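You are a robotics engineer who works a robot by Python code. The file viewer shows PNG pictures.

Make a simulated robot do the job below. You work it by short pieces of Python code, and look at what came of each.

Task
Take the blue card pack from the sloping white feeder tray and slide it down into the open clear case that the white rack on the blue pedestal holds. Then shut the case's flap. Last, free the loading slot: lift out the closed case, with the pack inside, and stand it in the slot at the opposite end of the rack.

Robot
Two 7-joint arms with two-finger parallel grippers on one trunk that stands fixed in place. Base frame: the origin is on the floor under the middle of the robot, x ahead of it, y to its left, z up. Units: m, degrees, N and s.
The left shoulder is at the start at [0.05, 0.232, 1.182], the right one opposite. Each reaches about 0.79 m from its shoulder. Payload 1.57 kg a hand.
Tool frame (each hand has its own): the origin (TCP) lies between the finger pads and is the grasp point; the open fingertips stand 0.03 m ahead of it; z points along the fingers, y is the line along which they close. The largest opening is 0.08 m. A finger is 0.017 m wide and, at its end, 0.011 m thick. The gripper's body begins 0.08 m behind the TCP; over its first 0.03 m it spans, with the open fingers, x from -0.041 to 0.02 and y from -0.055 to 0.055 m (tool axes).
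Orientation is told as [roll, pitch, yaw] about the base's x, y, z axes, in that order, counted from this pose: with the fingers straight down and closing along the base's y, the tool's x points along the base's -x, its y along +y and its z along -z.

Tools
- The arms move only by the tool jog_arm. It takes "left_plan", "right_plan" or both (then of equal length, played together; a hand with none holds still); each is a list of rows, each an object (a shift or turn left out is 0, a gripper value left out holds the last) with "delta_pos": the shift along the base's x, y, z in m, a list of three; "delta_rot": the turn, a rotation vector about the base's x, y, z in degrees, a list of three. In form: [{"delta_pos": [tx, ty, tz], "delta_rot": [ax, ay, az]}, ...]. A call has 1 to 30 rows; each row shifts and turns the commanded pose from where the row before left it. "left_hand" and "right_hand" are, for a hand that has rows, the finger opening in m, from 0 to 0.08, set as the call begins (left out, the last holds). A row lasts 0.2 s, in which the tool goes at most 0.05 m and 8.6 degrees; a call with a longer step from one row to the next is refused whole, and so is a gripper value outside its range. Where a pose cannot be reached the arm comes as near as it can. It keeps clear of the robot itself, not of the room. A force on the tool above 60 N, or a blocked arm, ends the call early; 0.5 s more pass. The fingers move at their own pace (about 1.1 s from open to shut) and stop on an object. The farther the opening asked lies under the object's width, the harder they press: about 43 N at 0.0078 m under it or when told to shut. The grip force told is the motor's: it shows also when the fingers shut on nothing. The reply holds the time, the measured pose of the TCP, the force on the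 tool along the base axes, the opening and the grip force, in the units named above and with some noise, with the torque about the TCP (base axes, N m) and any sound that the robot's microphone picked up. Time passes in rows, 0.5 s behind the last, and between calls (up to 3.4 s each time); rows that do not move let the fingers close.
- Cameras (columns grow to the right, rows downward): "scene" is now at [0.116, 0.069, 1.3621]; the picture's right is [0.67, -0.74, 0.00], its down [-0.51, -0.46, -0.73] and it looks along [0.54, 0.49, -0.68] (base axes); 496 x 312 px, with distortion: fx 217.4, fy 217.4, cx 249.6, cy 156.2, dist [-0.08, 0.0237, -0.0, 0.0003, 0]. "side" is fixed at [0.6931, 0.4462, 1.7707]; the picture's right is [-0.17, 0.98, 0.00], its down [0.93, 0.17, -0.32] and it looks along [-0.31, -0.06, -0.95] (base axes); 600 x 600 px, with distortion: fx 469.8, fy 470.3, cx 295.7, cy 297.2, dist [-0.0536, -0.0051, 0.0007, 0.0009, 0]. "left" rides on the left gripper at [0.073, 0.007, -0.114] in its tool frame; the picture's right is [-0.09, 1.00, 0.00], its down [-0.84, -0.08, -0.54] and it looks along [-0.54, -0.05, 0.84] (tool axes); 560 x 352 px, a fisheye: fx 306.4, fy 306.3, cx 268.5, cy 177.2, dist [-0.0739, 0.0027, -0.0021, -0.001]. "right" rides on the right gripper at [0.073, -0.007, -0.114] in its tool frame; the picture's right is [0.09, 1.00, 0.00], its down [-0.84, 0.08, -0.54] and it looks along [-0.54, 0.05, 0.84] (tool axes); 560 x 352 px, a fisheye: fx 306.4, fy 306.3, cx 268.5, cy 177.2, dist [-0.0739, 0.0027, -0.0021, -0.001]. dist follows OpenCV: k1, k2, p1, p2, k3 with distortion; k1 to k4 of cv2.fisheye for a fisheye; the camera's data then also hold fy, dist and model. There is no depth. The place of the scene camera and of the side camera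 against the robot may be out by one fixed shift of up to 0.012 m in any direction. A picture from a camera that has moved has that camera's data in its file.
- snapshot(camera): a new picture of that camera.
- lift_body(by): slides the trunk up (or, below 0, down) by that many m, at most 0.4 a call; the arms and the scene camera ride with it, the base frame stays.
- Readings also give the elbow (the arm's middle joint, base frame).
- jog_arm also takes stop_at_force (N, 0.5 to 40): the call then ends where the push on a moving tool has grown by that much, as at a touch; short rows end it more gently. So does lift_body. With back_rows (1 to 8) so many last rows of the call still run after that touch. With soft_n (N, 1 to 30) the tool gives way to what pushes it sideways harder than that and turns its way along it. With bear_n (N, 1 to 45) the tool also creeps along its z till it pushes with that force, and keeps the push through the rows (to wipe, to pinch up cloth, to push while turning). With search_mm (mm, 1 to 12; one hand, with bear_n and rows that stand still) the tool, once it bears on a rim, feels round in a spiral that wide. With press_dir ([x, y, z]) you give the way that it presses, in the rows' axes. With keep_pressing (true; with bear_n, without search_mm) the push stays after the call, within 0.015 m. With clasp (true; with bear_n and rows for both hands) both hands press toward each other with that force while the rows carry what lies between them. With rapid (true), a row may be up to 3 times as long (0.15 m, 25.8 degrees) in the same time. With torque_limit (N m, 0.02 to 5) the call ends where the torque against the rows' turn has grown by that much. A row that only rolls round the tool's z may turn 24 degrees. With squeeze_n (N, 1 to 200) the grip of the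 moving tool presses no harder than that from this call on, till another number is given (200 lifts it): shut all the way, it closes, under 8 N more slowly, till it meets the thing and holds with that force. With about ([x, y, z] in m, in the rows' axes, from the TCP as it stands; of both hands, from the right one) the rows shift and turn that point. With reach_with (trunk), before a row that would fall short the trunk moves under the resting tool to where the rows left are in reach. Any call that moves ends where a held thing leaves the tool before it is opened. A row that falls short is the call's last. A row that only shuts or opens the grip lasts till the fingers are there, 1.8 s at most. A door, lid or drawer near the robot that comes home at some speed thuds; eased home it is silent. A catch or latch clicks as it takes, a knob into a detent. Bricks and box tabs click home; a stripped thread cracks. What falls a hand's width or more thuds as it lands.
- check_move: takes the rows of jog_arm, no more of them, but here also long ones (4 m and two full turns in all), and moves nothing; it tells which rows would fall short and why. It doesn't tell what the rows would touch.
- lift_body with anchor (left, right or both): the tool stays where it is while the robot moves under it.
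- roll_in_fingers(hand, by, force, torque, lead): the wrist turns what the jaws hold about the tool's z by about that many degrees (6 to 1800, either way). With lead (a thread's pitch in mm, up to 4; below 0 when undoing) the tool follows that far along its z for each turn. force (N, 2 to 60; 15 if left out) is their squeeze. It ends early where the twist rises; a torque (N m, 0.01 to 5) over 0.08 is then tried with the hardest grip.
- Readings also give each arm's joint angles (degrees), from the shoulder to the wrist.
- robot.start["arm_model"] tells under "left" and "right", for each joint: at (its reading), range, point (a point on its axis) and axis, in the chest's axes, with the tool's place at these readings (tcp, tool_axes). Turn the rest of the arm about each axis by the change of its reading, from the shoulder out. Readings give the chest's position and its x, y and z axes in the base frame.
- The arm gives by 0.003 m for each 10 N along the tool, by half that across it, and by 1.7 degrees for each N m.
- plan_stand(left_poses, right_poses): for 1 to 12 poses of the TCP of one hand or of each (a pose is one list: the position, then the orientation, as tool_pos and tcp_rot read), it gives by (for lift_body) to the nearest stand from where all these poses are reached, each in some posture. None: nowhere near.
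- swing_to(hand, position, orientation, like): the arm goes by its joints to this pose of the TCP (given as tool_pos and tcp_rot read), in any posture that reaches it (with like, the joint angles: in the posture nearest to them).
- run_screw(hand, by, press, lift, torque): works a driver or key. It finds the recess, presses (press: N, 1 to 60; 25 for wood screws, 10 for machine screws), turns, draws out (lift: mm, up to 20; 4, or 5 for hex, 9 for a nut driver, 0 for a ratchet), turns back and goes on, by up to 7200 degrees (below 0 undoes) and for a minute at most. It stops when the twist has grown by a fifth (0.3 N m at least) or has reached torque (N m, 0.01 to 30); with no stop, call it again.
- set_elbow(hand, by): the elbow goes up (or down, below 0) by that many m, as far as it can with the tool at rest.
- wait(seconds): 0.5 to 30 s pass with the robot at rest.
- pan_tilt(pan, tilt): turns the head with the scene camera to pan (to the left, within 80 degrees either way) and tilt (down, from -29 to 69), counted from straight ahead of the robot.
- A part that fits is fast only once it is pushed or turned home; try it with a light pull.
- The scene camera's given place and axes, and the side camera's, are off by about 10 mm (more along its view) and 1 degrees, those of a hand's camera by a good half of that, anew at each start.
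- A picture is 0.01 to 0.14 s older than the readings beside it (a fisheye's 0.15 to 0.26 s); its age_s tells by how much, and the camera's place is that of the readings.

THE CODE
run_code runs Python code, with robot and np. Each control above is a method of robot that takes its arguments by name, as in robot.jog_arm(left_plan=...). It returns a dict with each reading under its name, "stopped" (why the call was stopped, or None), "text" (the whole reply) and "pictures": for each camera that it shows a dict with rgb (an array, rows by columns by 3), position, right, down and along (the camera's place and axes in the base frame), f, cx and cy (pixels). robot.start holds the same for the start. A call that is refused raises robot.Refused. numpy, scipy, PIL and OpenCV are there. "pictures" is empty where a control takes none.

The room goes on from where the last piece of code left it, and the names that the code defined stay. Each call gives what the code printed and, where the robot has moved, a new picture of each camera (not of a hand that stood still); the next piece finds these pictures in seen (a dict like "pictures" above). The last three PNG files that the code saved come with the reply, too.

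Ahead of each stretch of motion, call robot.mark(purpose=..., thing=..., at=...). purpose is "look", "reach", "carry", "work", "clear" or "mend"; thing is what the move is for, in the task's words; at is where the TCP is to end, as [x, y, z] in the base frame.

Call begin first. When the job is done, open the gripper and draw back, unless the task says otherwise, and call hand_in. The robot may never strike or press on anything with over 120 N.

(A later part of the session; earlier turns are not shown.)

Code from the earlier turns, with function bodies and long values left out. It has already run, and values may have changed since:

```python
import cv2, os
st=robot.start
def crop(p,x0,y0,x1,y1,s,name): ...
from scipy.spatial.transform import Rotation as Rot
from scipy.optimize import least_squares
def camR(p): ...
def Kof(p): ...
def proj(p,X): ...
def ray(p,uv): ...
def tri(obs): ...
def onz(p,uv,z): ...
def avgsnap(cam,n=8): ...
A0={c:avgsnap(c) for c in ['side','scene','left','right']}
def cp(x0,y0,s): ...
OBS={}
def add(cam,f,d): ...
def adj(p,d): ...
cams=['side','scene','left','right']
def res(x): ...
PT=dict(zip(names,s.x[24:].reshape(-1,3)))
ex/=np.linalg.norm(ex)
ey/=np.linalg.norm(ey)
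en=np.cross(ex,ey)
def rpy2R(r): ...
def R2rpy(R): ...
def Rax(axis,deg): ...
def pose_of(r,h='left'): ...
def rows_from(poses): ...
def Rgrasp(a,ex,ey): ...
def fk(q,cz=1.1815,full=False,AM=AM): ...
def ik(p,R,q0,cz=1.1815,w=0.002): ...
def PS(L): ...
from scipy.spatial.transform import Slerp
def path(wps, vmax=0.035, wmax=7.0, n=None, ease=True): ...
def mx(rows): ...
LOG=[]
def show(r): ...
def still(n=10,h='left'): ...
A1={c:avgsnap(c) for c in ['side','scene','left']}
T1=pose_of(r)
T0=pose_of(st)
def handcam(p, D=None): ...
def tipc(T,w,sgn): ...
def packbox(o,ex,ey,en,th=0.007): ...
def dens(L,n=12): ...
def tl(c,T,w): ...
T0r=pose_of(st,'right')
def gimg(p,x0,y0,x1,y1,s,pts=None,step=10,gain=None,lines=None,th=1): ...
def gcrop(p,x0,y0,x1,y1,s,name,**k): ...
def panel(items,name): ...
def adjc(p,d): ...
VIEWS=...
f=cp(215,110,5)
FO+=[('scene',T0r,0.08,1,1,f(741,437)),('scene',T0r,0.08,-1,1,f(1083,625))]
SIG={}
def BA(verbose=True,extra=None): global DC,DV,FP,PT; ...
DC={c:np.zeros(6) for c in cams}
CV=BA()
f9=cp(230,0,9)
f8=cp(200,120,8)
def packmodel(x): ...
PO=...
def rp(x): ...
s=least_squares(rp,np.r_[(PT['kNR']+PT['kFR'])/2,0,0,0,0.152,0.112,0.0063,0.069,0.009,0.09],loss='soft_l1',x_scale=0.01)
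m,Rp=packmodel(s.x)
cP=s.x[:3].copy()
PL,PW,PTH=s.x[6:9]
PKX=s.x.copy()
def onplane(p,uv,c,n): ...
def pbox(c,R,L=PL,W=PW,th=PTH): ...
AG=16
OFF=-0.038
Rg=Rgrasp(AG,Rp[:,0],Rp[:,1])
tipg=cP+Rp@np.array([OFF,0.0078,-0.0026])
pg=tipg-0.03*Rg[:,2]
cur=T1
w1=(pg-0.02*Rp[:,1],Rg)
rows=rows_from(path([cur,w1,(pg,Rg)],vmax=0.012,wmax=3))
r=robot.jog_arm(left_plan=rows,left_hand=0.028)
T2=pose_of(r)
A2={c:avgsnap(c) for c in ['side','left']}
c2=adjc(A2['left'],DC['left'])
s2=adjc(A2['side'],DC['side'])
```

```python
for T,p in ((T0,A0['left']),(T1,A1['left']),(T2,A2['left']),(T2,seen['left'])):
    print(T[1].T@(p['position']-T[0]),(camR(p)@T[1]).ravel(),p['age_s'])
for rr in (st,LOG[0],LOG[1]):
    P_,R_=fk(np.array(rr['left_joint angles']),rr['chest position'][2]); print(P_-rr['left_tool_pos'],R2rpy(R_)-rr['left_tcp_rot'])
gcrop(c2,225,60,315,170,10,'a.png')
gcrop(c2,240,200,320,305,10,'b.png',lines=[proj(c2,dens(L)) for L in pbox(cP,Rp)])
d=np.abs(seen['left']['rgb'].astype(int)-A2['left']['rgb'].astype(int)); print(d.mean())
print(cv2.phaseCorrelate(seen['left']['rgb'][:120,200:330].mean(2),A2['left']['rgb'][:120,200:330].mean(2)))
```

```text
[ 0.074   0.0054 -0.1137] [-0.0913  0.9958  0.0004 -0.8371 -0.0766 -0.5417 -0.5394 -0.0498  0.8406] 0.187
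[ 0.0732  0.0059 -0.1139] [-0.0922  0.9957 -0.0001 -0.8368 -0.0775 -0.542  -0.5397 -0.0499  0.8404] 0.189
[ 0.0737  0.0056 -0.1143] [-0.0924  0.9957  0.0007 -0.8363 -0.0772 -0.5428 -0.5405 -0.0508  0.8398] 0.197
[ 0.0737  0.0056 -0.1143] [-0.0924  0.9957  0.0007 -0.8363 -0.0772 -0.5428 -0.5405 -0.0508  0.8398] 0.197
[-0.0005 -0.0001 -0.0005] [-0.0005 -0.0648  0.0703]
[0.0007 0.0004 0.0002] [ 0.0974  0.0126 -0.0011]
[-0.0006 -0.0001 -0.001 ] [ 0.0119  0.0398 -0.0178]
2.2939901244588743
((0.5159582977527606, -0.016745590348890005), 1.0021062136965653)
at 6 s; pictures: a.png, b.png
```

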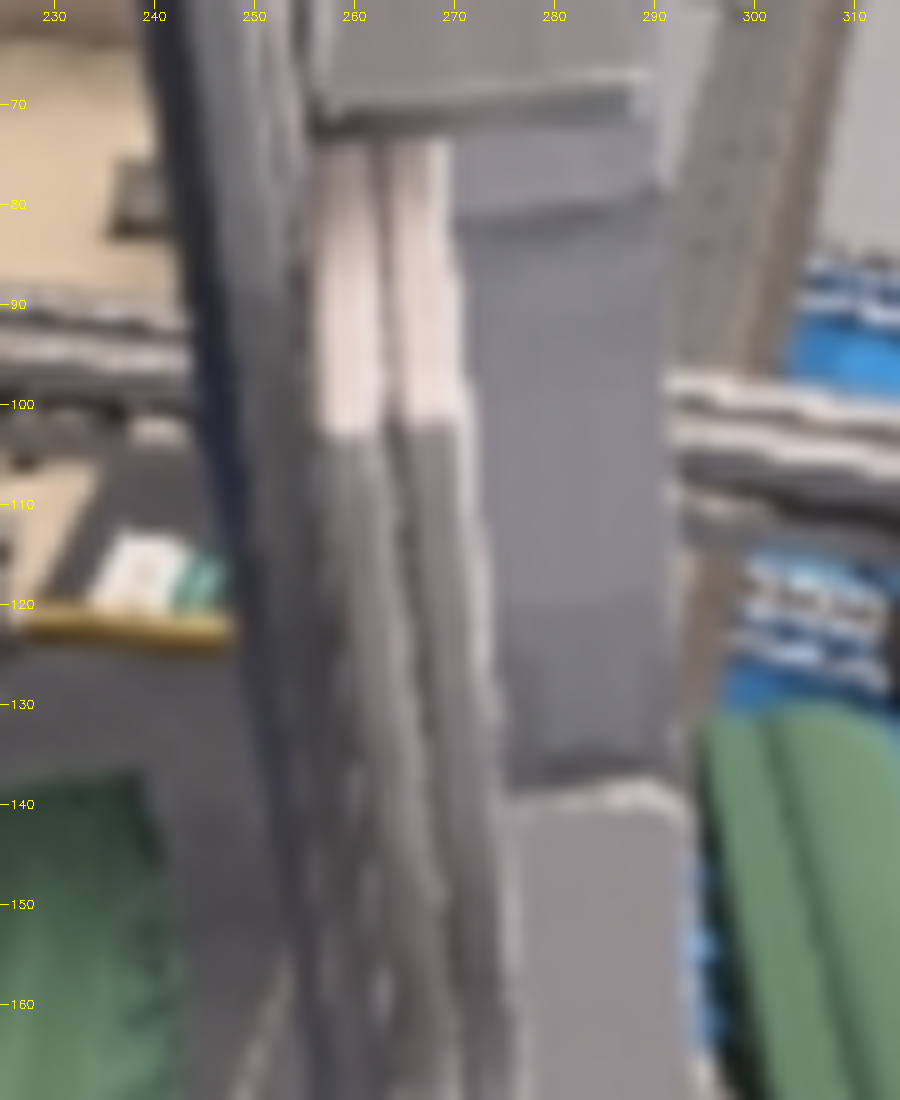

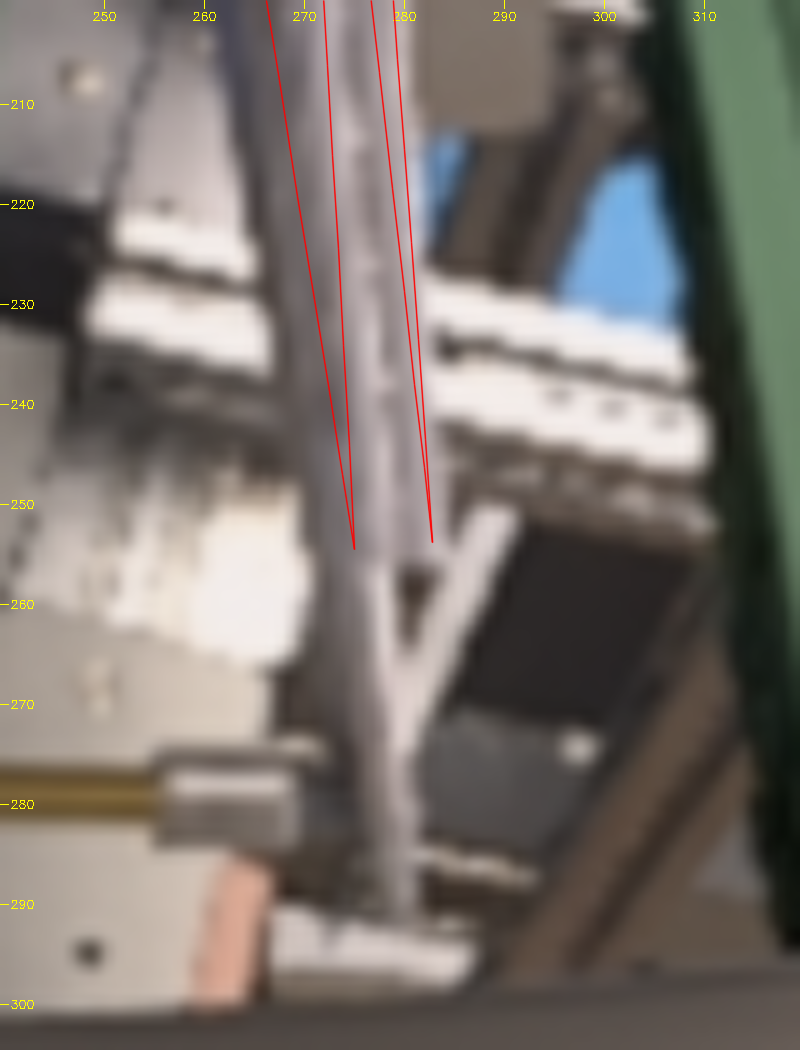

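```python
VIEWS['left2']=('left',A2['left'])
OBS['kNR']['left2']=np.array([271.8,101.3]); OBS['kFR']['left2']=np.array([284.0,255.8])
del OBS['kNR']['side']; del OBS['kFR']['side']; del OBS['tFR']['side']
OBS['uNR']={'left1':f9(355,194),'left2':np.array([256.5,102.7])}
OBS['stop']={'left1':f9(597,22)*0+np.array([296.5,2.5]),'left2':np.array([289.5,70.5])}; del OBS['stop']
OBS['rodF']={'left1':f8(243,765),'left2':np.array([0,0.])}; del OBS['rodF']
OBS['bolt1']={'left1':f8(437,975),'left2':cp(240,200,10)(88,954)}
OBS['bolt2']={'left1':f8(812,885),'left2':cp(240,200,10)(577,747)}
OBS['bolt3']={'left1':f8(450,312),'left2':cp(240,200,10)(85,78)}
FO+=[('left2',T2,0.028,-1,1,cp(225,60,10)(142,772)),('left2',T2,0.028,1,1,cp(225,60,10)(703,717))]
f=cp(400,245,12); FO+=[('side',T2,0.028,1,-1,f(397,333))]
import inspect
CV=BA(verbose=False); print(DC['left'][:3],np.degrees(DC['left'][3:]),FP)
for n in ['kNR','uNR','kFR','bolt1','bolt2','bolt3','bNR','bFR','bFL','bNL','tFR']: print(n,PT[n],{v:np.round(proj(CV[v],PT[n])[0]-uv,1).tolist() for v,uv in OBS[n].items()})
for v in ['left','left1','left2']:
    n=adjc(VIEWS[v][1],DC['left']); print(v,CV[v]['position']-n['position'])
PO=[(k,v,uv) for k in ['kNR','kFR','kFL','bNR','bFR','bNL','bFL','uNR'] for v,uv in OBS[k].items()]+[('uFR','left1',f8(672,490)),('uFR','left2',np.array([276,256.2]))]
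def rp(x):
    m,R=packmodel(x); return np.concatenate([(proj(CV[v],m[k])[0]-uv)/(0.4 if k[0]=='b' or v[-1] in '12' else 0.8) for k,v,uv in PO])
s=least_squares(rp,PKX,loss='soft_l1',x_scale=0.01)
m,Rp=packmodel(s.x); print(s.x,Rp.T); print([(k,v,np.round(proj(CV[v],m[k])[0]-uv,1).tolist()) for k,v,uv in PO])
cP=s.x[:3].copy(); PL,PW,PTH=s.x[6:9]; PKX=s.x.copy()
dv=CV['left2']['position']-adjc(A2['left'],DC['left'])['position']
print('tip in pack frame',Rp.T@(T2[0]+dv+0.03*T2[1][:,2]-cP),Rp.T@T2[1])
for uv in [(431.7,245),(432.3,330),(432.0,345),(431.5,388)]:
    print(uv,Rp.T@(onplane(CV['side'],uv,cP-Rp[:,2]*PTH,Rp[:,2])-cP))
for uv in [(446.3,115),(446.0,129),(443,203)]:
    print(uv,Rp.T@(onplane(CV['left'],uv,cP-Rp[:,2]*PTH,Rp[:,2])-cP))
```

```text
[ 0.0004 -0.0002 -0.0067] [ 0.2374 -0.3866 -0.7248] [ 0.0007  0.0016 -0.0003]
kNR [0.2605 0.648  0.884 ] {'scene': [-0.9, -0.3], 'left1': [1.7, -0.1], 'left2': [-1.2, 0.1]}
uNR [0.2617 0.6473 0.8777] {'left1': [1.8, 0.1], 'left2': [-0.6, -0.1]}
kFR [0.4099 0.6537 0.9174] {'left': [0.3, -0.2], 'scene': [0.7, 0.5], 'left1': [0.3, 1.2], 'left2': [-0.2, -0.7]}
bolt1 [0.6652 0.7057 0.9071] {'left1': [-0.3, -0.0], 'left2': [0.3, 0.0]}
bolt2 [0.9371 0.8737 1.054 ] {'left1': [-0.2, -0.0], 'left2': [0.2, 0.0]}
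bolt3 [0.683 0.898 0.897] {'left1': [-0.9, -0.1], 'left2': [0.8, 0.1]}
bNR [0.2696 0.6577 0.8865] {'left': [0.0, -0.1], 'side': [0.1, -0.1], 'scene': [0.5, -0.0]}
bFR [0.4028 0.6614 0.9165] {'left': [-0.1, 0.1], 'side': [0.3, -0.2], 'scene': [0.4, 0.3]}
bFL [0.4028 0.7405 0.91  ] {'left': [-0.1, 0.1], 'side': [0.1, -0.1], 'scene': [-0.0, 0.2]}
bNL [0.2686 0.7377 0.8788] {'left': [-0.0, 0.0], 'side': [-0.1, 0.1], 'scene': [-0.5, -0.1]}
tFR [0.5431 0.6744 0.9391] {'scene': [0.3, 0.1], 'left': [1.1, -0.2], 'left1': [-0.1, 0.5]}
left [0.0002 0.0001 0.0001]
left1 [-0.0001 -0.      0.0003]
left2 [ 0.0001  0.0001 -0.0015]
[0.3361 0.6521 0.9008 0.0222 0.0101 0.0034 0.1522 0.1101 0.0065 0.0687 0.0081 0.0872] [[ 0.9752  0.0226  0.22  ]
 [-0.0066  0.9973 -0.0734]
 [-0.221   0.0702  0.9727]]
[('kNR', 'scene', [-0.9, -0.9]), ('kNR', 'left1', [1.4, 0.5]), ('kNR', 'left2', [-1.4, -0.2]), ('kFR', 'left', [0.5, 0.1]), ('kFR', 'scene', [0.7, 0.4]), ('kFR', 'left1', [0.4, 1.3]), ('kFR', 'left2', [-0.1, -0.6]), ('kFL', 'left', [-0.2, 0.0]), ('kFL', 'side', [-0.1, 0.3]), ('kFL', 'scene', [-0.8, -0.2]), ('bNR', 'left', [0.1, -0.5]), ('bNR', 'side', [0.4, 0.0]), ('bNR', 'scene', [0.3, 0.3]), ('bFR', 'left', [-0.3, -0.0]), ('bFR', 'side', [0.3, 0.1]), ('bFR', 'scene', [0.5, 0.5]), ('bNL', 'left', [0.1, -0.0]), ('bNL', 'side', [-0.1, 0.0]), ('bNL', 'scene', [-0.5, -0.2]), ('bFL', 'left', [-0.1, -0.2]), ('bFL', 'side', [0.1, -0.2]), ('bFL', 'scene', [-0.1, 0.3]), ('uNR', 'left1', [1.6, 0.8]), ('uNR', 'left2', [-0.6, -0.3]), ('uFR', 'left1', [-0.1, 1.1]), ('uFR', 'left2', [0.1, -0.4])]
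tip in pack frame [-0.0389  0.0096 -0.004 ] [[-0.9611 -0.012   0.2759]
 [ 0.276  -0.0035  0.9612]
 [-0.0105  0.9999  0.0067]]
(431.7, 245) [-0.1175  0.0114 -0.0065]
(432.3, 330) [ 0.0888  0.0125 -0.0065]
(432.0, 345) [ 0.1208  0.0119 -0.0065]
(431.5, 388) [ 0.2063  0.0114 -0.0065]
(446.3, 115) [ 0.0806  0.0113 -0.0065]
(446.0, 129) [ 0.0997  0.0109 -0.0065]
(443, 203) [ 0.2094  0.0153 -0.0065]
at 6 s; pictures: none, as the robot has not moved
```

```python
Z={'delta_pos':[0,0,0]}
d=Rp[:,2]*0.0017-Rp[:,1]*0.0012
robot.mark(purpose='reach',thing='blue card pack',at=[float(v) for v in T2[0]+d])
r=robot.jog_arm(left_plan=[{'delta_pos':[float(v) for v in d]},Z,Z,Z,Z,Z],left_hand=0.0,squeeze_n=45); show(r); LOG.append(r)
T3=pose_of(r)
A3={c:avgsnap(c) for c in ['side','left']}
c3=adjc(A3['left'],DC['left']); s3=adjc(A3['side'],DC['side'])
gcrop(c3,215,0,335,270,4,'a.png',lines=[proj(c3,dens(L)) for L in pbox(cP,Rp)])
panel([(s3,400,245,500,345,8,dict(lines=[proj(s3,dens(L)) for L in [*pbox(cP,Rp)]]))],'b.png')
```

```text
stopped: None
  time_s 7.2
  left_tool_pos [0.2908, 0.629, 0.8905]
  left_tcp_rot [89.4, -13.9, -15.1]
  left_contact_force [0.3, -0.1, 0.5]
  left_moment [-0.06, 0.02, 0.01]
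  left_width 0.0058
  left_grip_force 43.4
  left_joint angles [-23.0, 67.3, -20.2, 101.9, -31.3, -96.1, 49.2]
  left_elbow [0.0195, 0.4994, 1.0621]
  chest position [0.0001, -0.0002, 1.182]
  ["left joints allow a turn about the tool's z of: [230.0, -160.0]"]
at 7 s; pictures: scene, left, side, a.png, b.png
```

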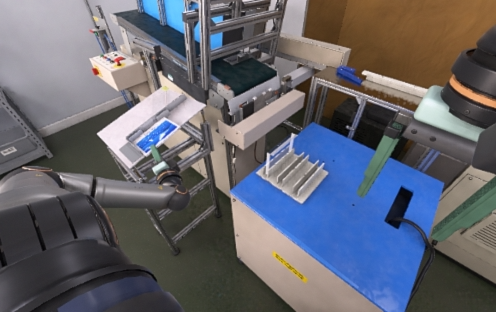

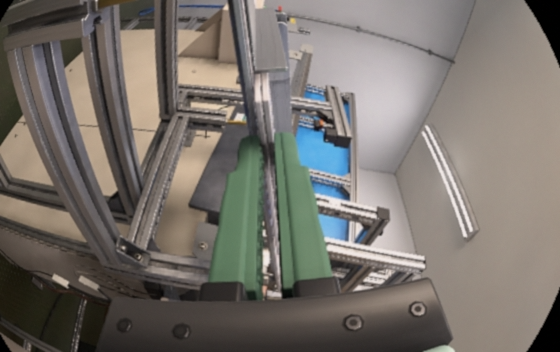

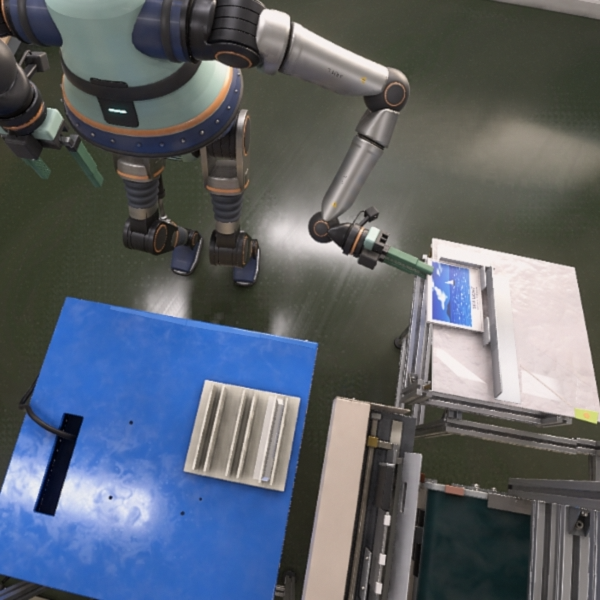

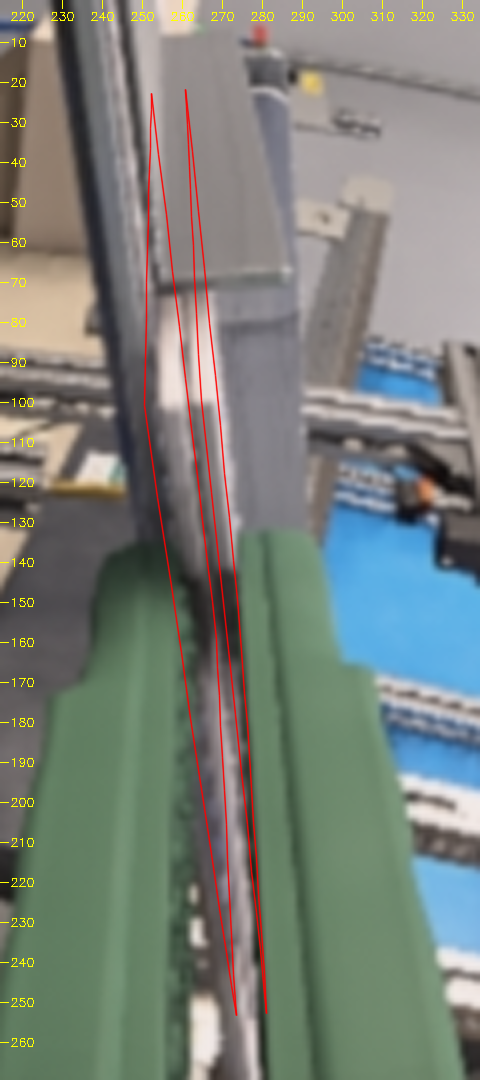

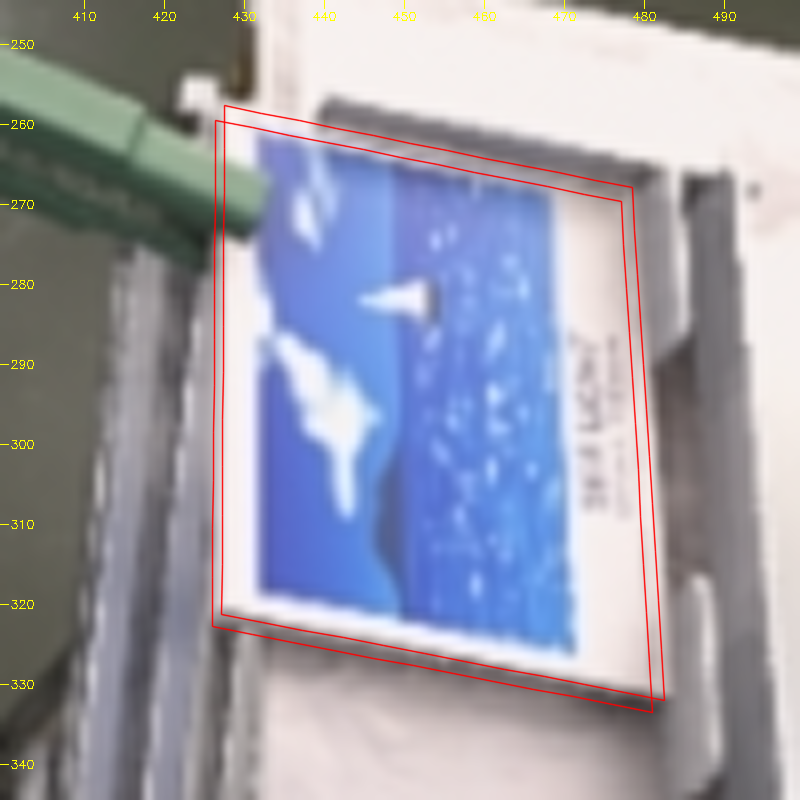

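```python
print('guard',tri([(CV['side'],(334,399)),(CV['scene'],(243.5,133.5)),(CV['left'],(321,175))]),tri([(CV['side'],(370,403)),(CV['scene'],(227,125)),(CV['left'],(349,173))]))
# pack in tool frame (mid-plane of the pack on the tool's mid-plane)
Rtp=Rgrasp(AG,np.array([1.,0,0]),np.array([0,1.,0])).T   # pack axes in tool
ctp=np.array([0,0,0.03])+Rtp@np.array([0.0389,-0.0078,0.0])   # middle of the gripped edge, mid-thickness
def packcorn(T):
    return np.array([T[0]+T[1]@(ctp+Rtp@np.array([u,v,0])) for u,v in((-PL/2,0),(PL/2,0),(PL/2,PW),(-PL/2,PW))])
Ri=Rgrasp(AG,np.array([1.,0,0]),np.array([0,0,-1.]))
def tcp_for(botmid,R): return np.array(botmid)-R@(ctp+Rtp@np.array([0,PW,0]))
pv=tcp_for([0.6705-0.035,0.45,0.858],Ri); print(pv)
sl=Slerp([0,1],Rot.from_matrix([T3[1],Ri])); S=lambda t:sl(t).as_matrix()
n_=Rp[:,2]
wps=[T3,(T3[0]+n_*0.010-Rp[:,1]*0.006+Rp[:,0]*0.003,T3[1]),(T3[0]+n_*0.05-Rp[:,1]*0.04+Rp[:,0]*0.025,S(0.1)),(np.array([0.40,0.515,0.985]),S(0.55)),(np.array([0.51,0.465,1.0]),S(0.92)),(pv,Ri)]
ps=path(wps,vmax=0.025,wmax=5.5); rows=rows_from(ps)+[Z]; print(mx(rows[:-1]))
for T in ps:
    c=packcorn(T); q=(c-cP)@Rp
    print(T[0],'pack low z',c[:,2].min().round(3),'max y',c[:,1].max().round(3),'max x',c[:,0].max().round(3),'over tray:',[round(float(v[2]+PTH/2),3) for v in q if v[1]>0.005])
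print(robot.check_move(left_plan=rows)['text'])
```

```text
guard (array([0.5668, 0.5066, 0.8471]), [array([ 1. , -4.8]), array([-1.2,  5.6]), array([ 4.4, 16.5])]) (array([0.5583, 0.5673, 0.859 ]), [array([-2.7, -8.3]), array([2.2, 6. ]), array([14.9, 14.9])])
[0.5883 0.45   0.9892]
(21, np.float64(0.0267), np.float64(5.41))
[0.2908 0.629  0.8905] pack low z 0.874 max y 0.763 max x 0.411 over tray: [0.002, 0.001]
[0.2913 0.6254 0.8983] pack low z 0.882 max y 0.759 max x 0.411 over tray: [0.01, 0.008]
[0.2936 0.6162 0.9152] pack low z 0.894 max y 0.75 max x 0.414 over tray: [0.019, 0.019]
[0.2994 0.6024 0.9373] pack low z 0.908 max y 0.735 max x 0.42 over tray: [0.029, 0.03]
[0.3067 0.5896 0.9502] pack low z 0.912 max y 0.721 max x 0.429 over tray: [0.028, 0.031]
[0.3159 0.5778 0.9581] pack low z 0.908 max y 0.707 max x 0.44 over tray: [0.019, 0.024]
[0.3274 0.5662 0.9646] pack low z 0.904 max y 0.691 max x 0.452 over tray: [0.009, 0.016]
[0.3405 0.555  0.97  ] pack low z 0.899 max y 0.675 max x 0.466 over tray: [-0.002, 0.007]
[0.3549 0.5442 0.9746] pack low z 0.894 max y 0.657 max x 0.482 over tray: []
[0.3701 0.5338 0.9785] pack low z 0.888 max y 0.639 max x 0.498 over tray: []
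[0.3858 0.5237 0.982 ] pack low z 0.884 max y 0.621 max x 0.514 over tray: []
[0.4015 0.5141 0.9853] pack low z 0.879 max y 0.602 max x 0.53 over tray: []
[0.4177 0.5046 0.9888] pack low z 0.876 max y 0.582 max x 0.546 over tray: []
[0.4351 0.4951 0.9923] pack low z 0.874 max y 0.561 max x 0.563 over tray: []
[0.4534 0.4861 0.9954] pack low z 0.872 max y 0.54 max x 0.581 over tray: []
[0.4727 0.4777 0.9979] pack low z 0.871 max y 0.519 max x 0.599 over tray: []
[0.4928 0.4702 0.9995] pack low z 0.87 max y 0.499 max x 0.619 over tray: []
[0.5137 0.464  1.    ] pack low z 0.869 max y 0.48 max x 0.639 over tray: []
[0.5363 0.4587 0.9983] pack low z 0.867 max y 0.47 max x 0.661 over tray: []
[0.5604 0.4541 0.9946] pack low z 0.863 max y 0.46 max x 0.684 over tray: []
[0.5793 0.4512 0.991 ] pack low z 0.86 max y 0.453 max x 0.703 over tray: []
[0.5883 0.45   0.9892] pack low z 0.858 max y 0.45 max x 0.712 over tray: []
every row is in reach
at 7 s; pictures: scene, side
```

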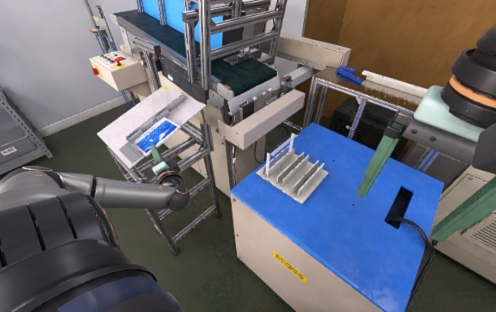

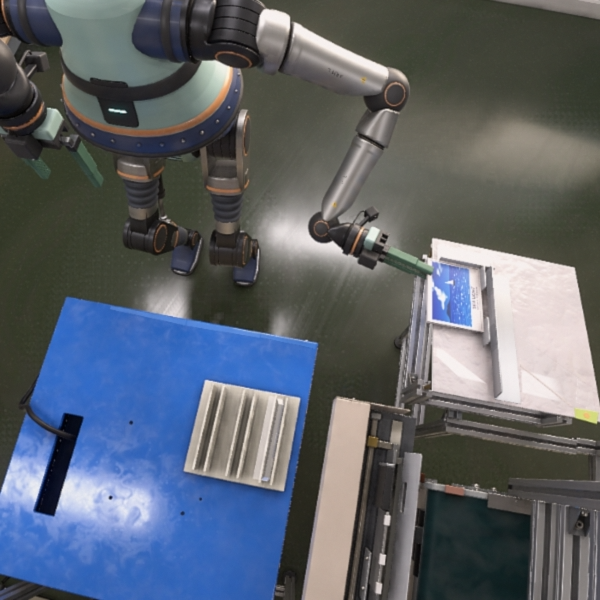

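```python
g1=tri([(CV['side'],(334,399)),(CV['scene'],(243.5,133.5))]); print(g1)
gcrop(CV['left'],300,160,400,300,7,'a.png',pts=proj(CV['left'],g1[0]))
gcrop(CV['scene'],205,60,320,160,8,'b.png',pts=proj(CV['scene'],g1[0]))
gcrop(CV['side'],300,385,440,520,6,'c.png',pts=proj(CV['side'],g1[0]))
```

```text
(array([0.5775, 0.5066, 0.8671]), [array([ 1.1, -0.6]), array([0.6, 0.1])])
at 7 s; pictures: a.png, b.png, c.png
```

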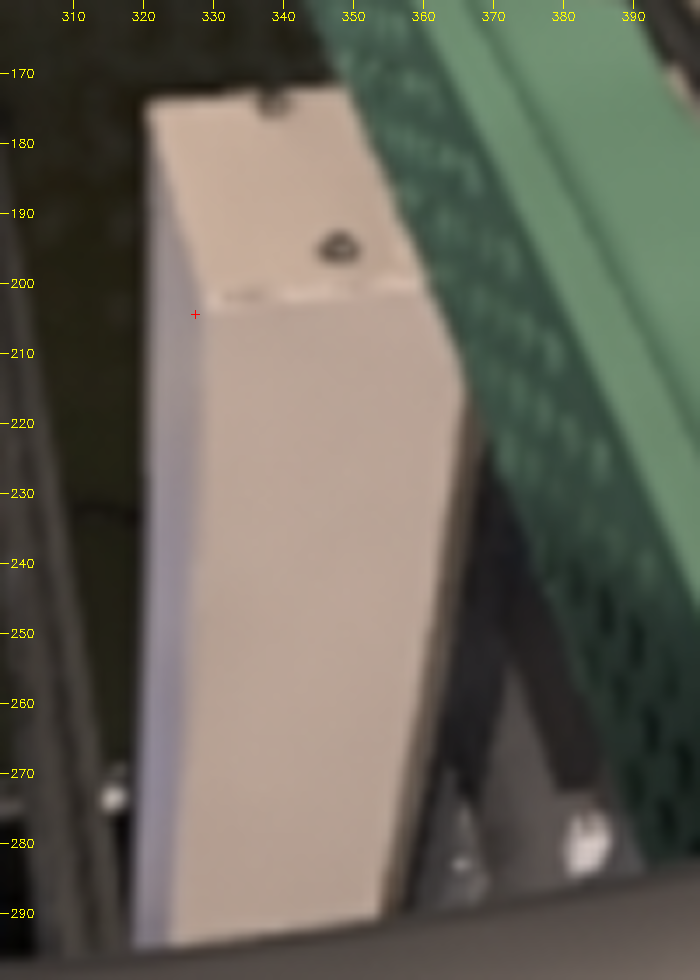

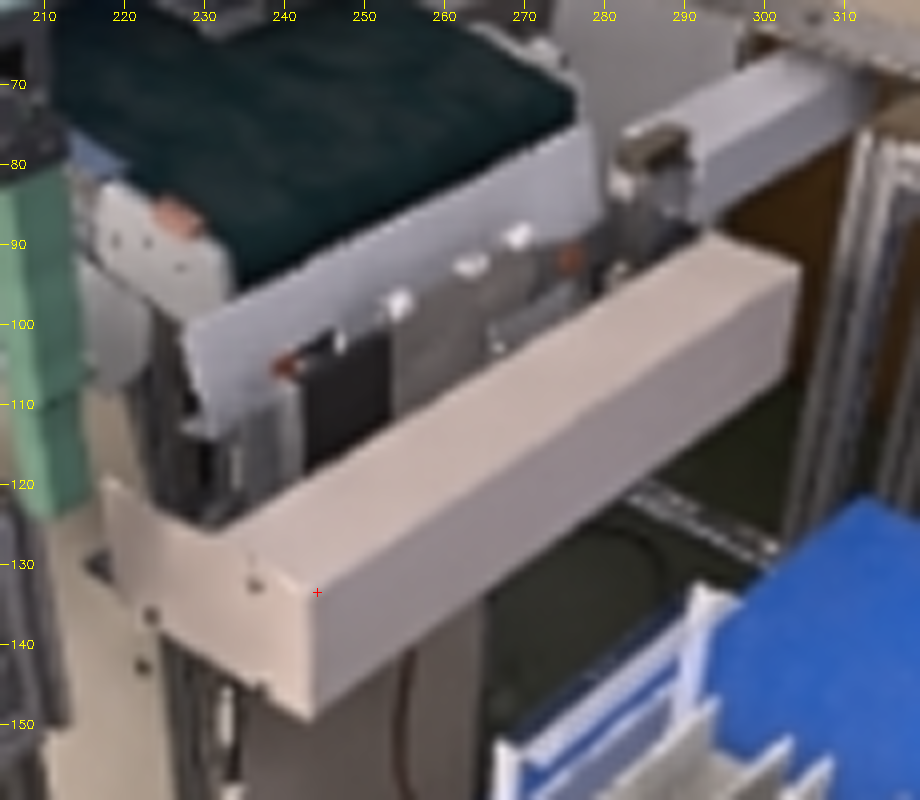

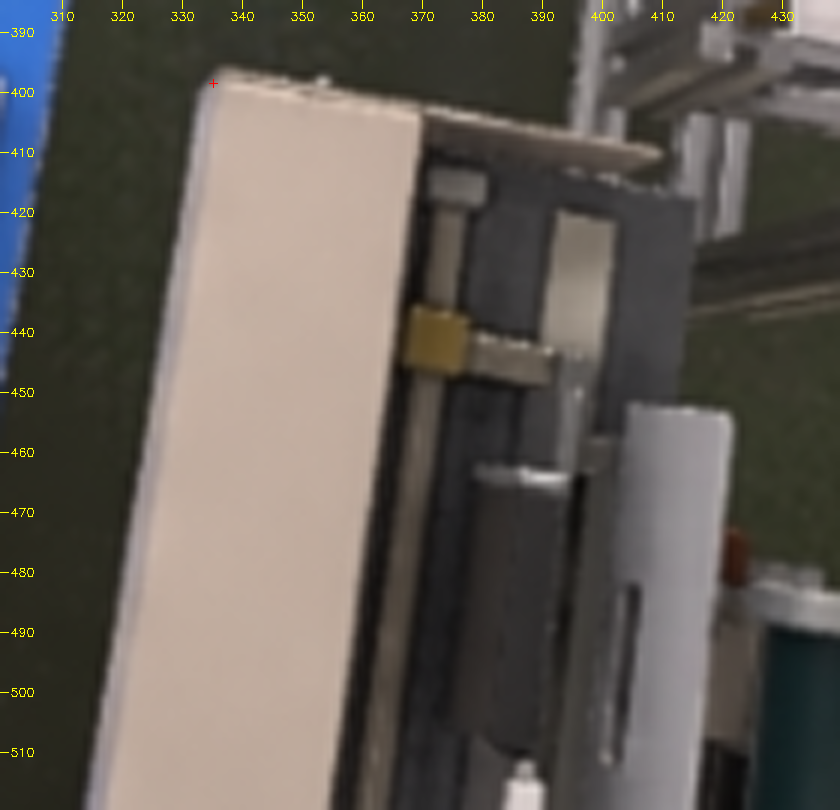

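```python
pv=tcp_for([0.6705-0.035,0.448,0.860],Ri)
wps=[T3,(T3[0]+n_*0.010-Rp[:,1]*0.006+Rp[:,0]*0.002,T3[1]),(T3[0]+n_*0.05-Rp[:,1]*0.05+Rp[:,0]*0.025,S(0.05)),(np.array([0.345,0.505,0.98]),S(0.42)),(np.array([0.44,0.455,1.0]),S(0.88)),(np.array([0.52,0.448,0.998]),S(1)),(pv,Ri)]
ps=path(wps,vmax=0.027,wmax=6); rows=rows_from(ps)+[Z]; print(mx(rows[:-1]))
for T in ps:
    c=packcorn(T); q=(c-cP)@Rp
    print(T[0],'pack low z',c[:,2].min().round(3),'max y',c[:,1].max().round(3),'max x',c[:,0].max().round(3),'over tray:',[round(float(v[2]+PTH/2),3) for v in q if v[1]>0.0])
print(robot.check_move(left_plan=rows)['text'])
```

```text
(23, np.float64(0.028), np.float64(5.74))
[0.2908 0.629  0.8905] pack low z 0.874 max y 0.763 max x 0.411 over tray: [0.002, 0.001]
[0.2906 0.6251 0.8987] pack low z 0.882 max y 0.759 max x 0.41 over tray: [0.01, 0.009]
[0.2921 0.6143 0.9154] pack low z 0.896 max y 0.748 max x 0.412 over tray: [0.022, 0.021]
[0.2986 0.597  0.9365] pack low z 0.914 max y 0.731 max x 0.419 over tray: [0.036, 0.035]
[0.3055 0.5805 0.9499] pack low z 0.922 max y 0.714 max x 0.426 over tray: [0.04, 0.04]
[0.3118 0.565  0.9581] pack low z 0.918 max y 0.696 max x 0.434 over tray: [0.031, 0.034]
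[0.3183 0.5494 0.9646] pack low z 0.912 max y 0.678 max x 0.442 over tray: [0.02, 0.025]
[0.3253 0.5345 0.97  ] pack low z 0.906 max y 0.658 max x 0.451 over tray: [0.009]
[0.3329 0.5209 0.9744] pack low z 0.9 max y 0.638 max x 0.459 over tray: []
[0.3413 0.5091 0.9784] pack low z 0.894 max y 0.619 max x 0.468 over tray: []
[0.3508 0.4993 0.9824] pack low z 0.888 max y 0.601 max x 0.478 over tray: []
[0.3614 0.49   0.9864] pack low z 0.884 max y 0.582 max x 0.489 over tray: []
[0.3733 0.4814 0.9903] pack low z 0.88 max y 0.563 max x 0.501 over tray: []
[0.3863 0.4734 0.9938] pack low z 0.877 max y 0.543 max x 0.514 over tray: []
[0.4008 0.4665 0.9967] pack low z 0.875 max y 0.524 max x 0.528 over tray: []
[0.4166 0.4606 0.9989] pack low z 0.873 max y 0.505 max x 0.543 over tray: []
[0.4339 0.4562 0.9999] pack low z 0.871 max y 0.487 max x 0.56 over tray: []
[0.4542 0.4528 0.9999] pack low z 0.87 max y 0.473 max x 0.579 over tray: []
[0.4804 0.45   0.9993] pack low z 0.868 max y 0.462 max x 0.605 over tray: []
[0.5083 0.4482 0.9984] pack low z 0.867 max y 0.452 max x 0.632 over tray: []
[0.5344 0.448  0.9972] pack low z 0.866 max y 0.448 max x 0.658 over tray: []
[0.5601 0.448  0.9947] pack low z 0.864 max y 0.448 max x 0.683 over tray: []
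[0.5793 0.448  0.9924] pack low z 0.861 max y 0.448 max x 0.703 over tray: []
[0.5883 0.448  0.9912] pack low z 0.86 max y 0.448 max x 0.712 over tray: []
every row is in reach
at 7 s; pictures: scene, side
```

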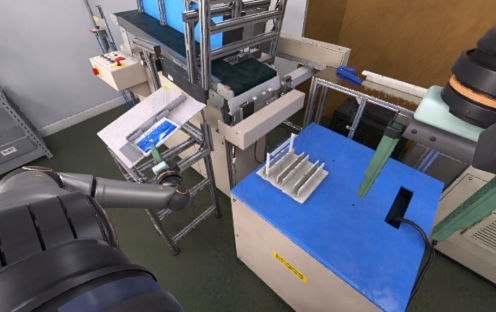

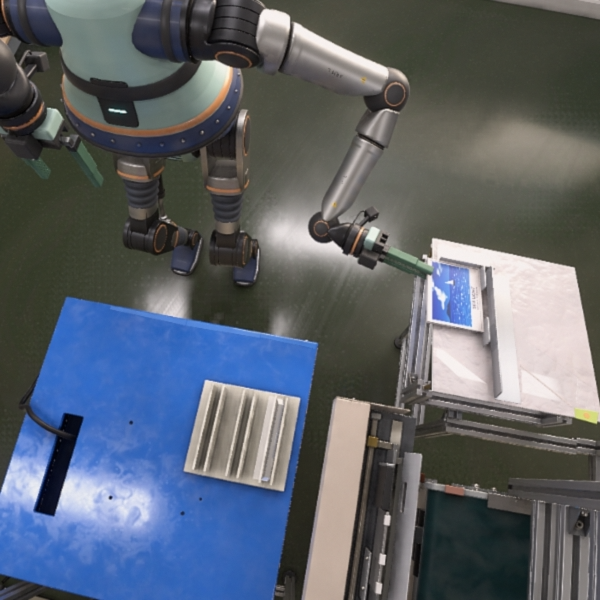

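```python
robot.mark(purpose='carry',thing='blue card pack',at=[float(v) for v in pv])
ps1=path([T3,wps[1],ps[2]],vmax=0.012,wmax=3,n=4)
r=robot.jog_arm(left_plan=rows_from(ps1)); show(r); LOG.append(r)
T4=pose_of(r)
A4={c:avgsnap(c) for c in ['side','left']}
c4=adjc(A4['left'],DC['left']); s4=adjc(A4['side'],DC['side'])
def heldbox(T):
    c=list(packcorn(T)); c.append(c[0]); n=T[1]@Rtp[:,2]; return [x+n*PTH/2 for x in c],[x-n*PTH/2 for x in c]
panel([(c4,215,0,335,270,4),(c4,215,0,335,270,4,dict(lines=[proj(c4,dens(L)) for L in heldbox(T4)]))],'a.png')
panel([(s4,400,235,500,345,8,dict(lines=[proj(s4,dens(L)) for L in heldbox(T4)]))],'b.png')
```

```text
stopped: None
  time_s 8.5
  left_tool_pos [0.292, 0.6163, 0.9143]
  left_tcp_rot [88.5, -14.0, -15.0]
  left_contact_force [-0.2, 0.8, -0.4]
  left_moment [-0.04, 0.03, -0.01]
  left_width 0.0058
  left_grip_force 42.7
  left_joint angles [-25.8, 72.2, -17.9, 109.4, -26.7, -100.6, 48.2]
  left_elbow [0.0238, 0.5138, 1.0846]
  chest position [0.0001, 0.0001, 1.1813]
  ["left joints allow a turn about the tool's z of: [230.0, -170.0]"]
at 8 s; pictures: scene, left, side, a.png, b.png
```

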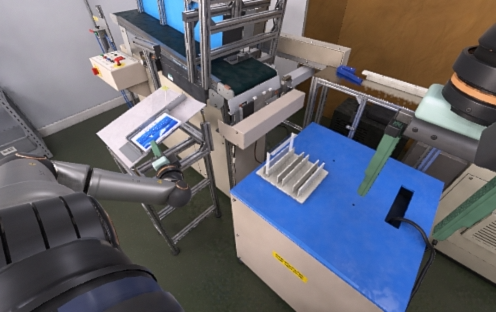

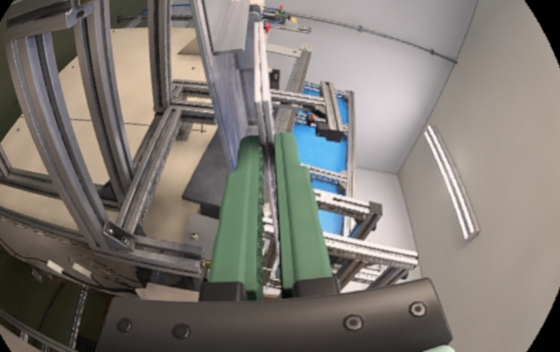

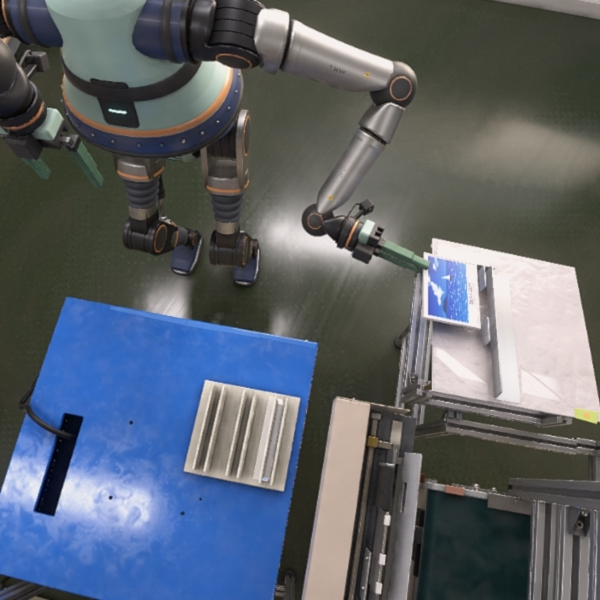

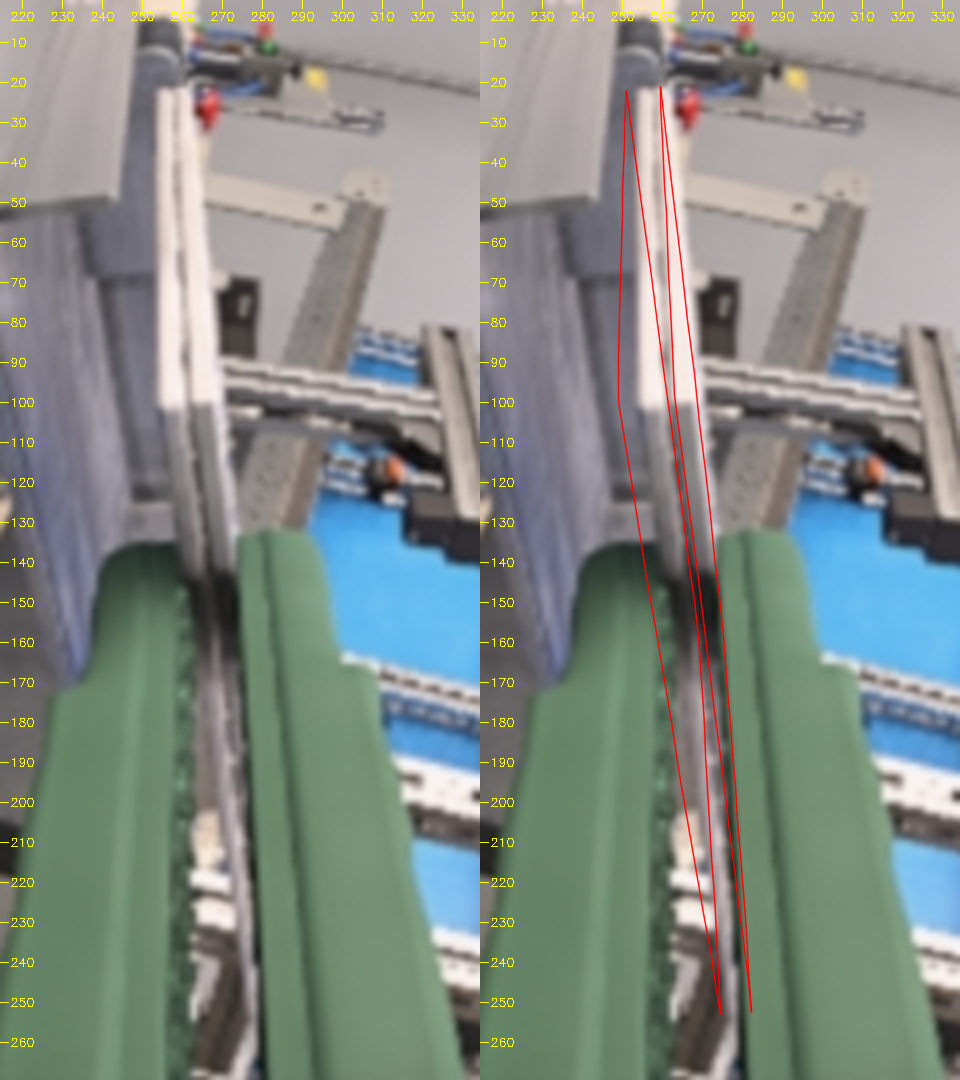

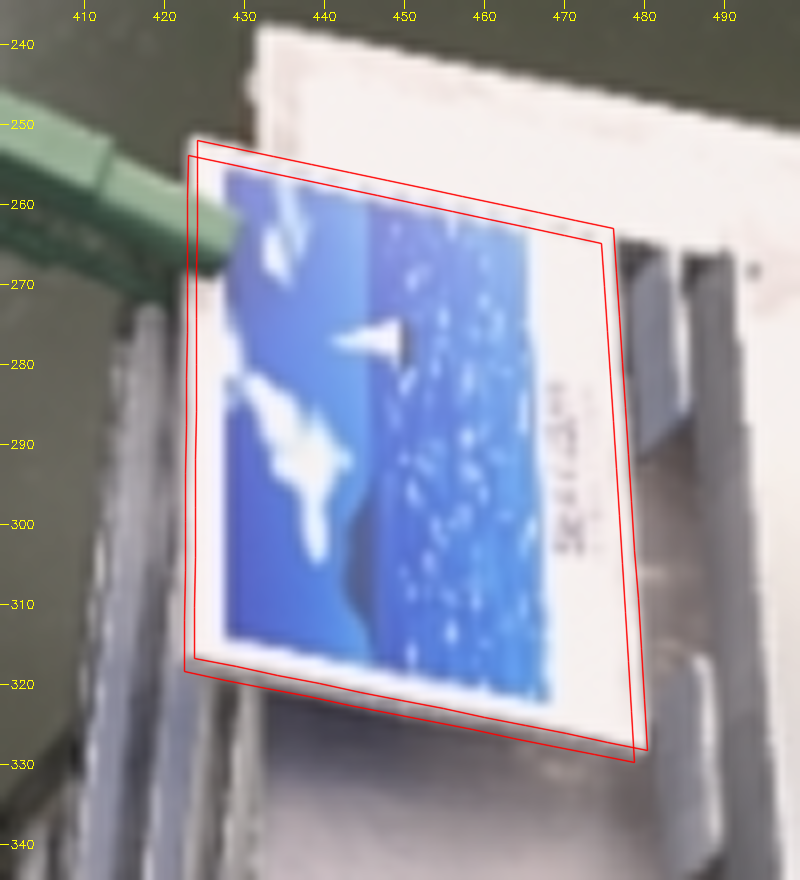

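```python
wps2=[ps[2]]+wps[2:]
ps2=path(wps2,vmax=0.027,wmax=6); rows=rows_from(ps2)+[Z]; print(mx(rows[:-1]))
mn=min([float(v[2]+PTH/2) for T in ps2 for v in (packcorn(T)-cP)@Rp if v[1]>0.008]); print('least over tray',mn)
print(robot.check_move(left_plan=rows)['text'])
assert mn>0.01
robot.mark(purpose='carry',thing='blue card pack',at=[float(v) for v in pv])
r=robot.jog_arm(left_plan=rows); show(r); LOG.append(r)
T5=pose_of(r); print(pv,R2rpy(Ri))
A5={c:avgsnap(c,12) for c in ['side','left','scene']}
c5=adjc(A5['left'],DC['left']); s5=adjc(A5['side'],DC['side'])
gcrop(c5,150,0,310,200,6,'a.png')
```

```text
(22, np.float64(0.0278), np.float64(5.71))
least over tray 0.019232702336559968
every row is in reach
stopped: None
  time_s 13.2
  left_tool_pos [0.5877, 0.4492, 0.9905]
  left_tcp_rot [0.3, -16.2, -0.3]
  left_contact_force [0.4, 0.5, 0.2]
  left_moment [0.0, 0.02, 0.02]
  left_width 0.0058
  left_grip_force 43.3
  left_joint angles [63.2, 40.6, -26.4, 58.2, 46.6, -96.8, -3.5]
  left_elbow [0.2634, 0.4175, 1.0941]
  chest position [-0.0009, 0.0009, 1.1821]
  ["left joints allow a turn about the tool's z of: [170.0, -210.0]"]
[0.5883 0.448  0.9912] [  0. -16.   0.]
at 13 s; pictures: scene, left, side, a.png
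```

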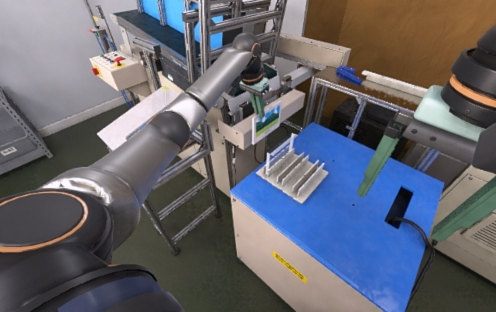

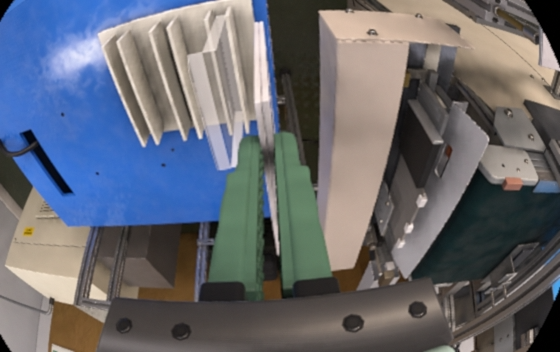

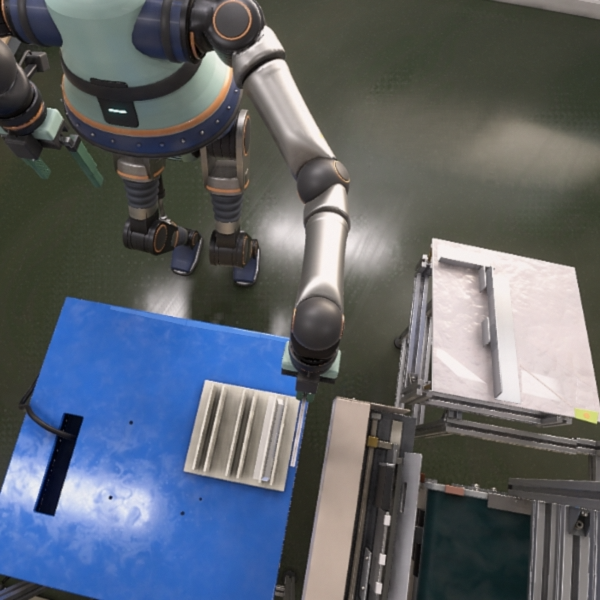

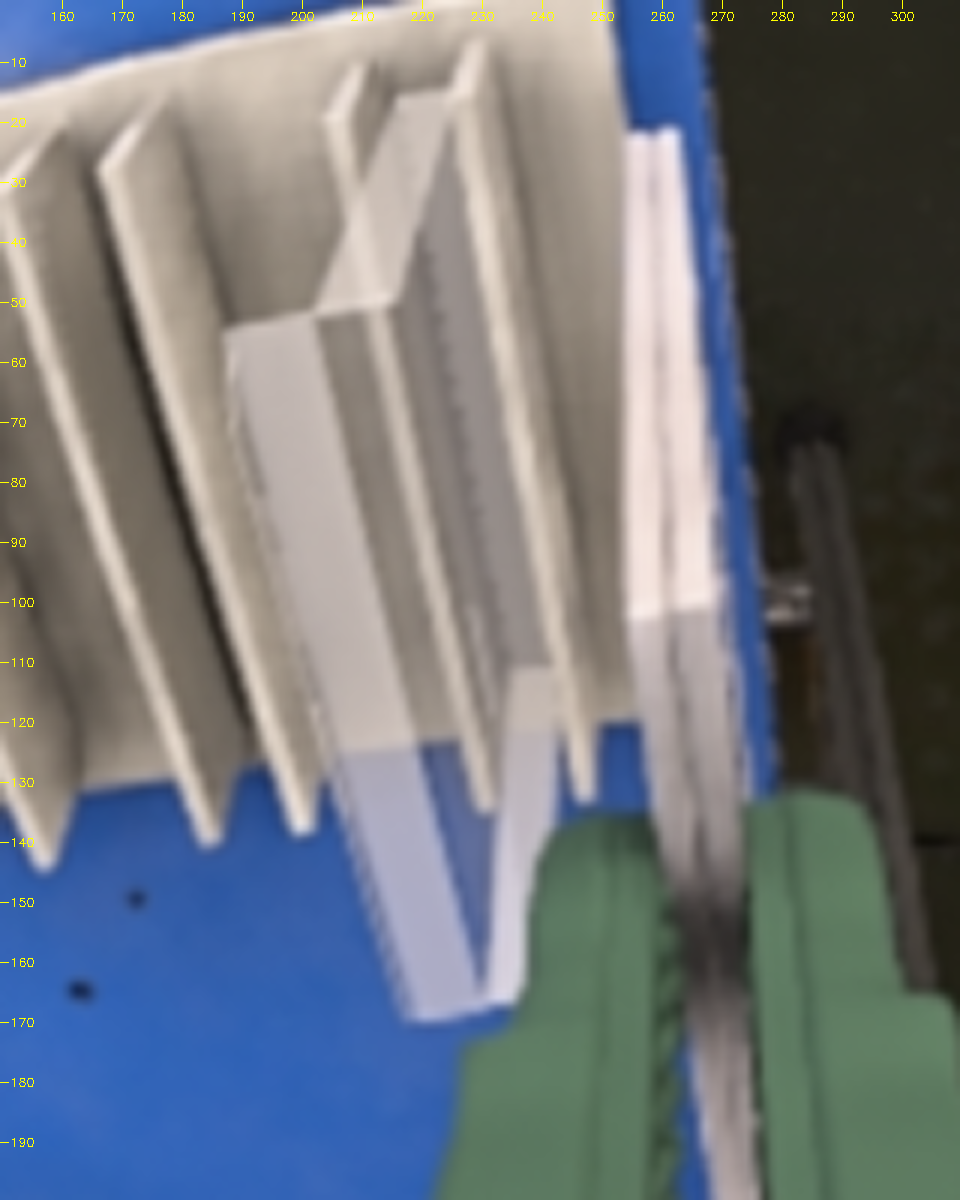

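```python
gcrop(c5,180,0,280,70,12,'a.png',gain=(90,250))
gcrop(c5,190,100,280,180,12,'b.png',gain=(60,230))
gcrop(c5,50,0,210,175,6,'c.png')
```

```text
at 13 s; pictures: a.png, b.png, c.png
```

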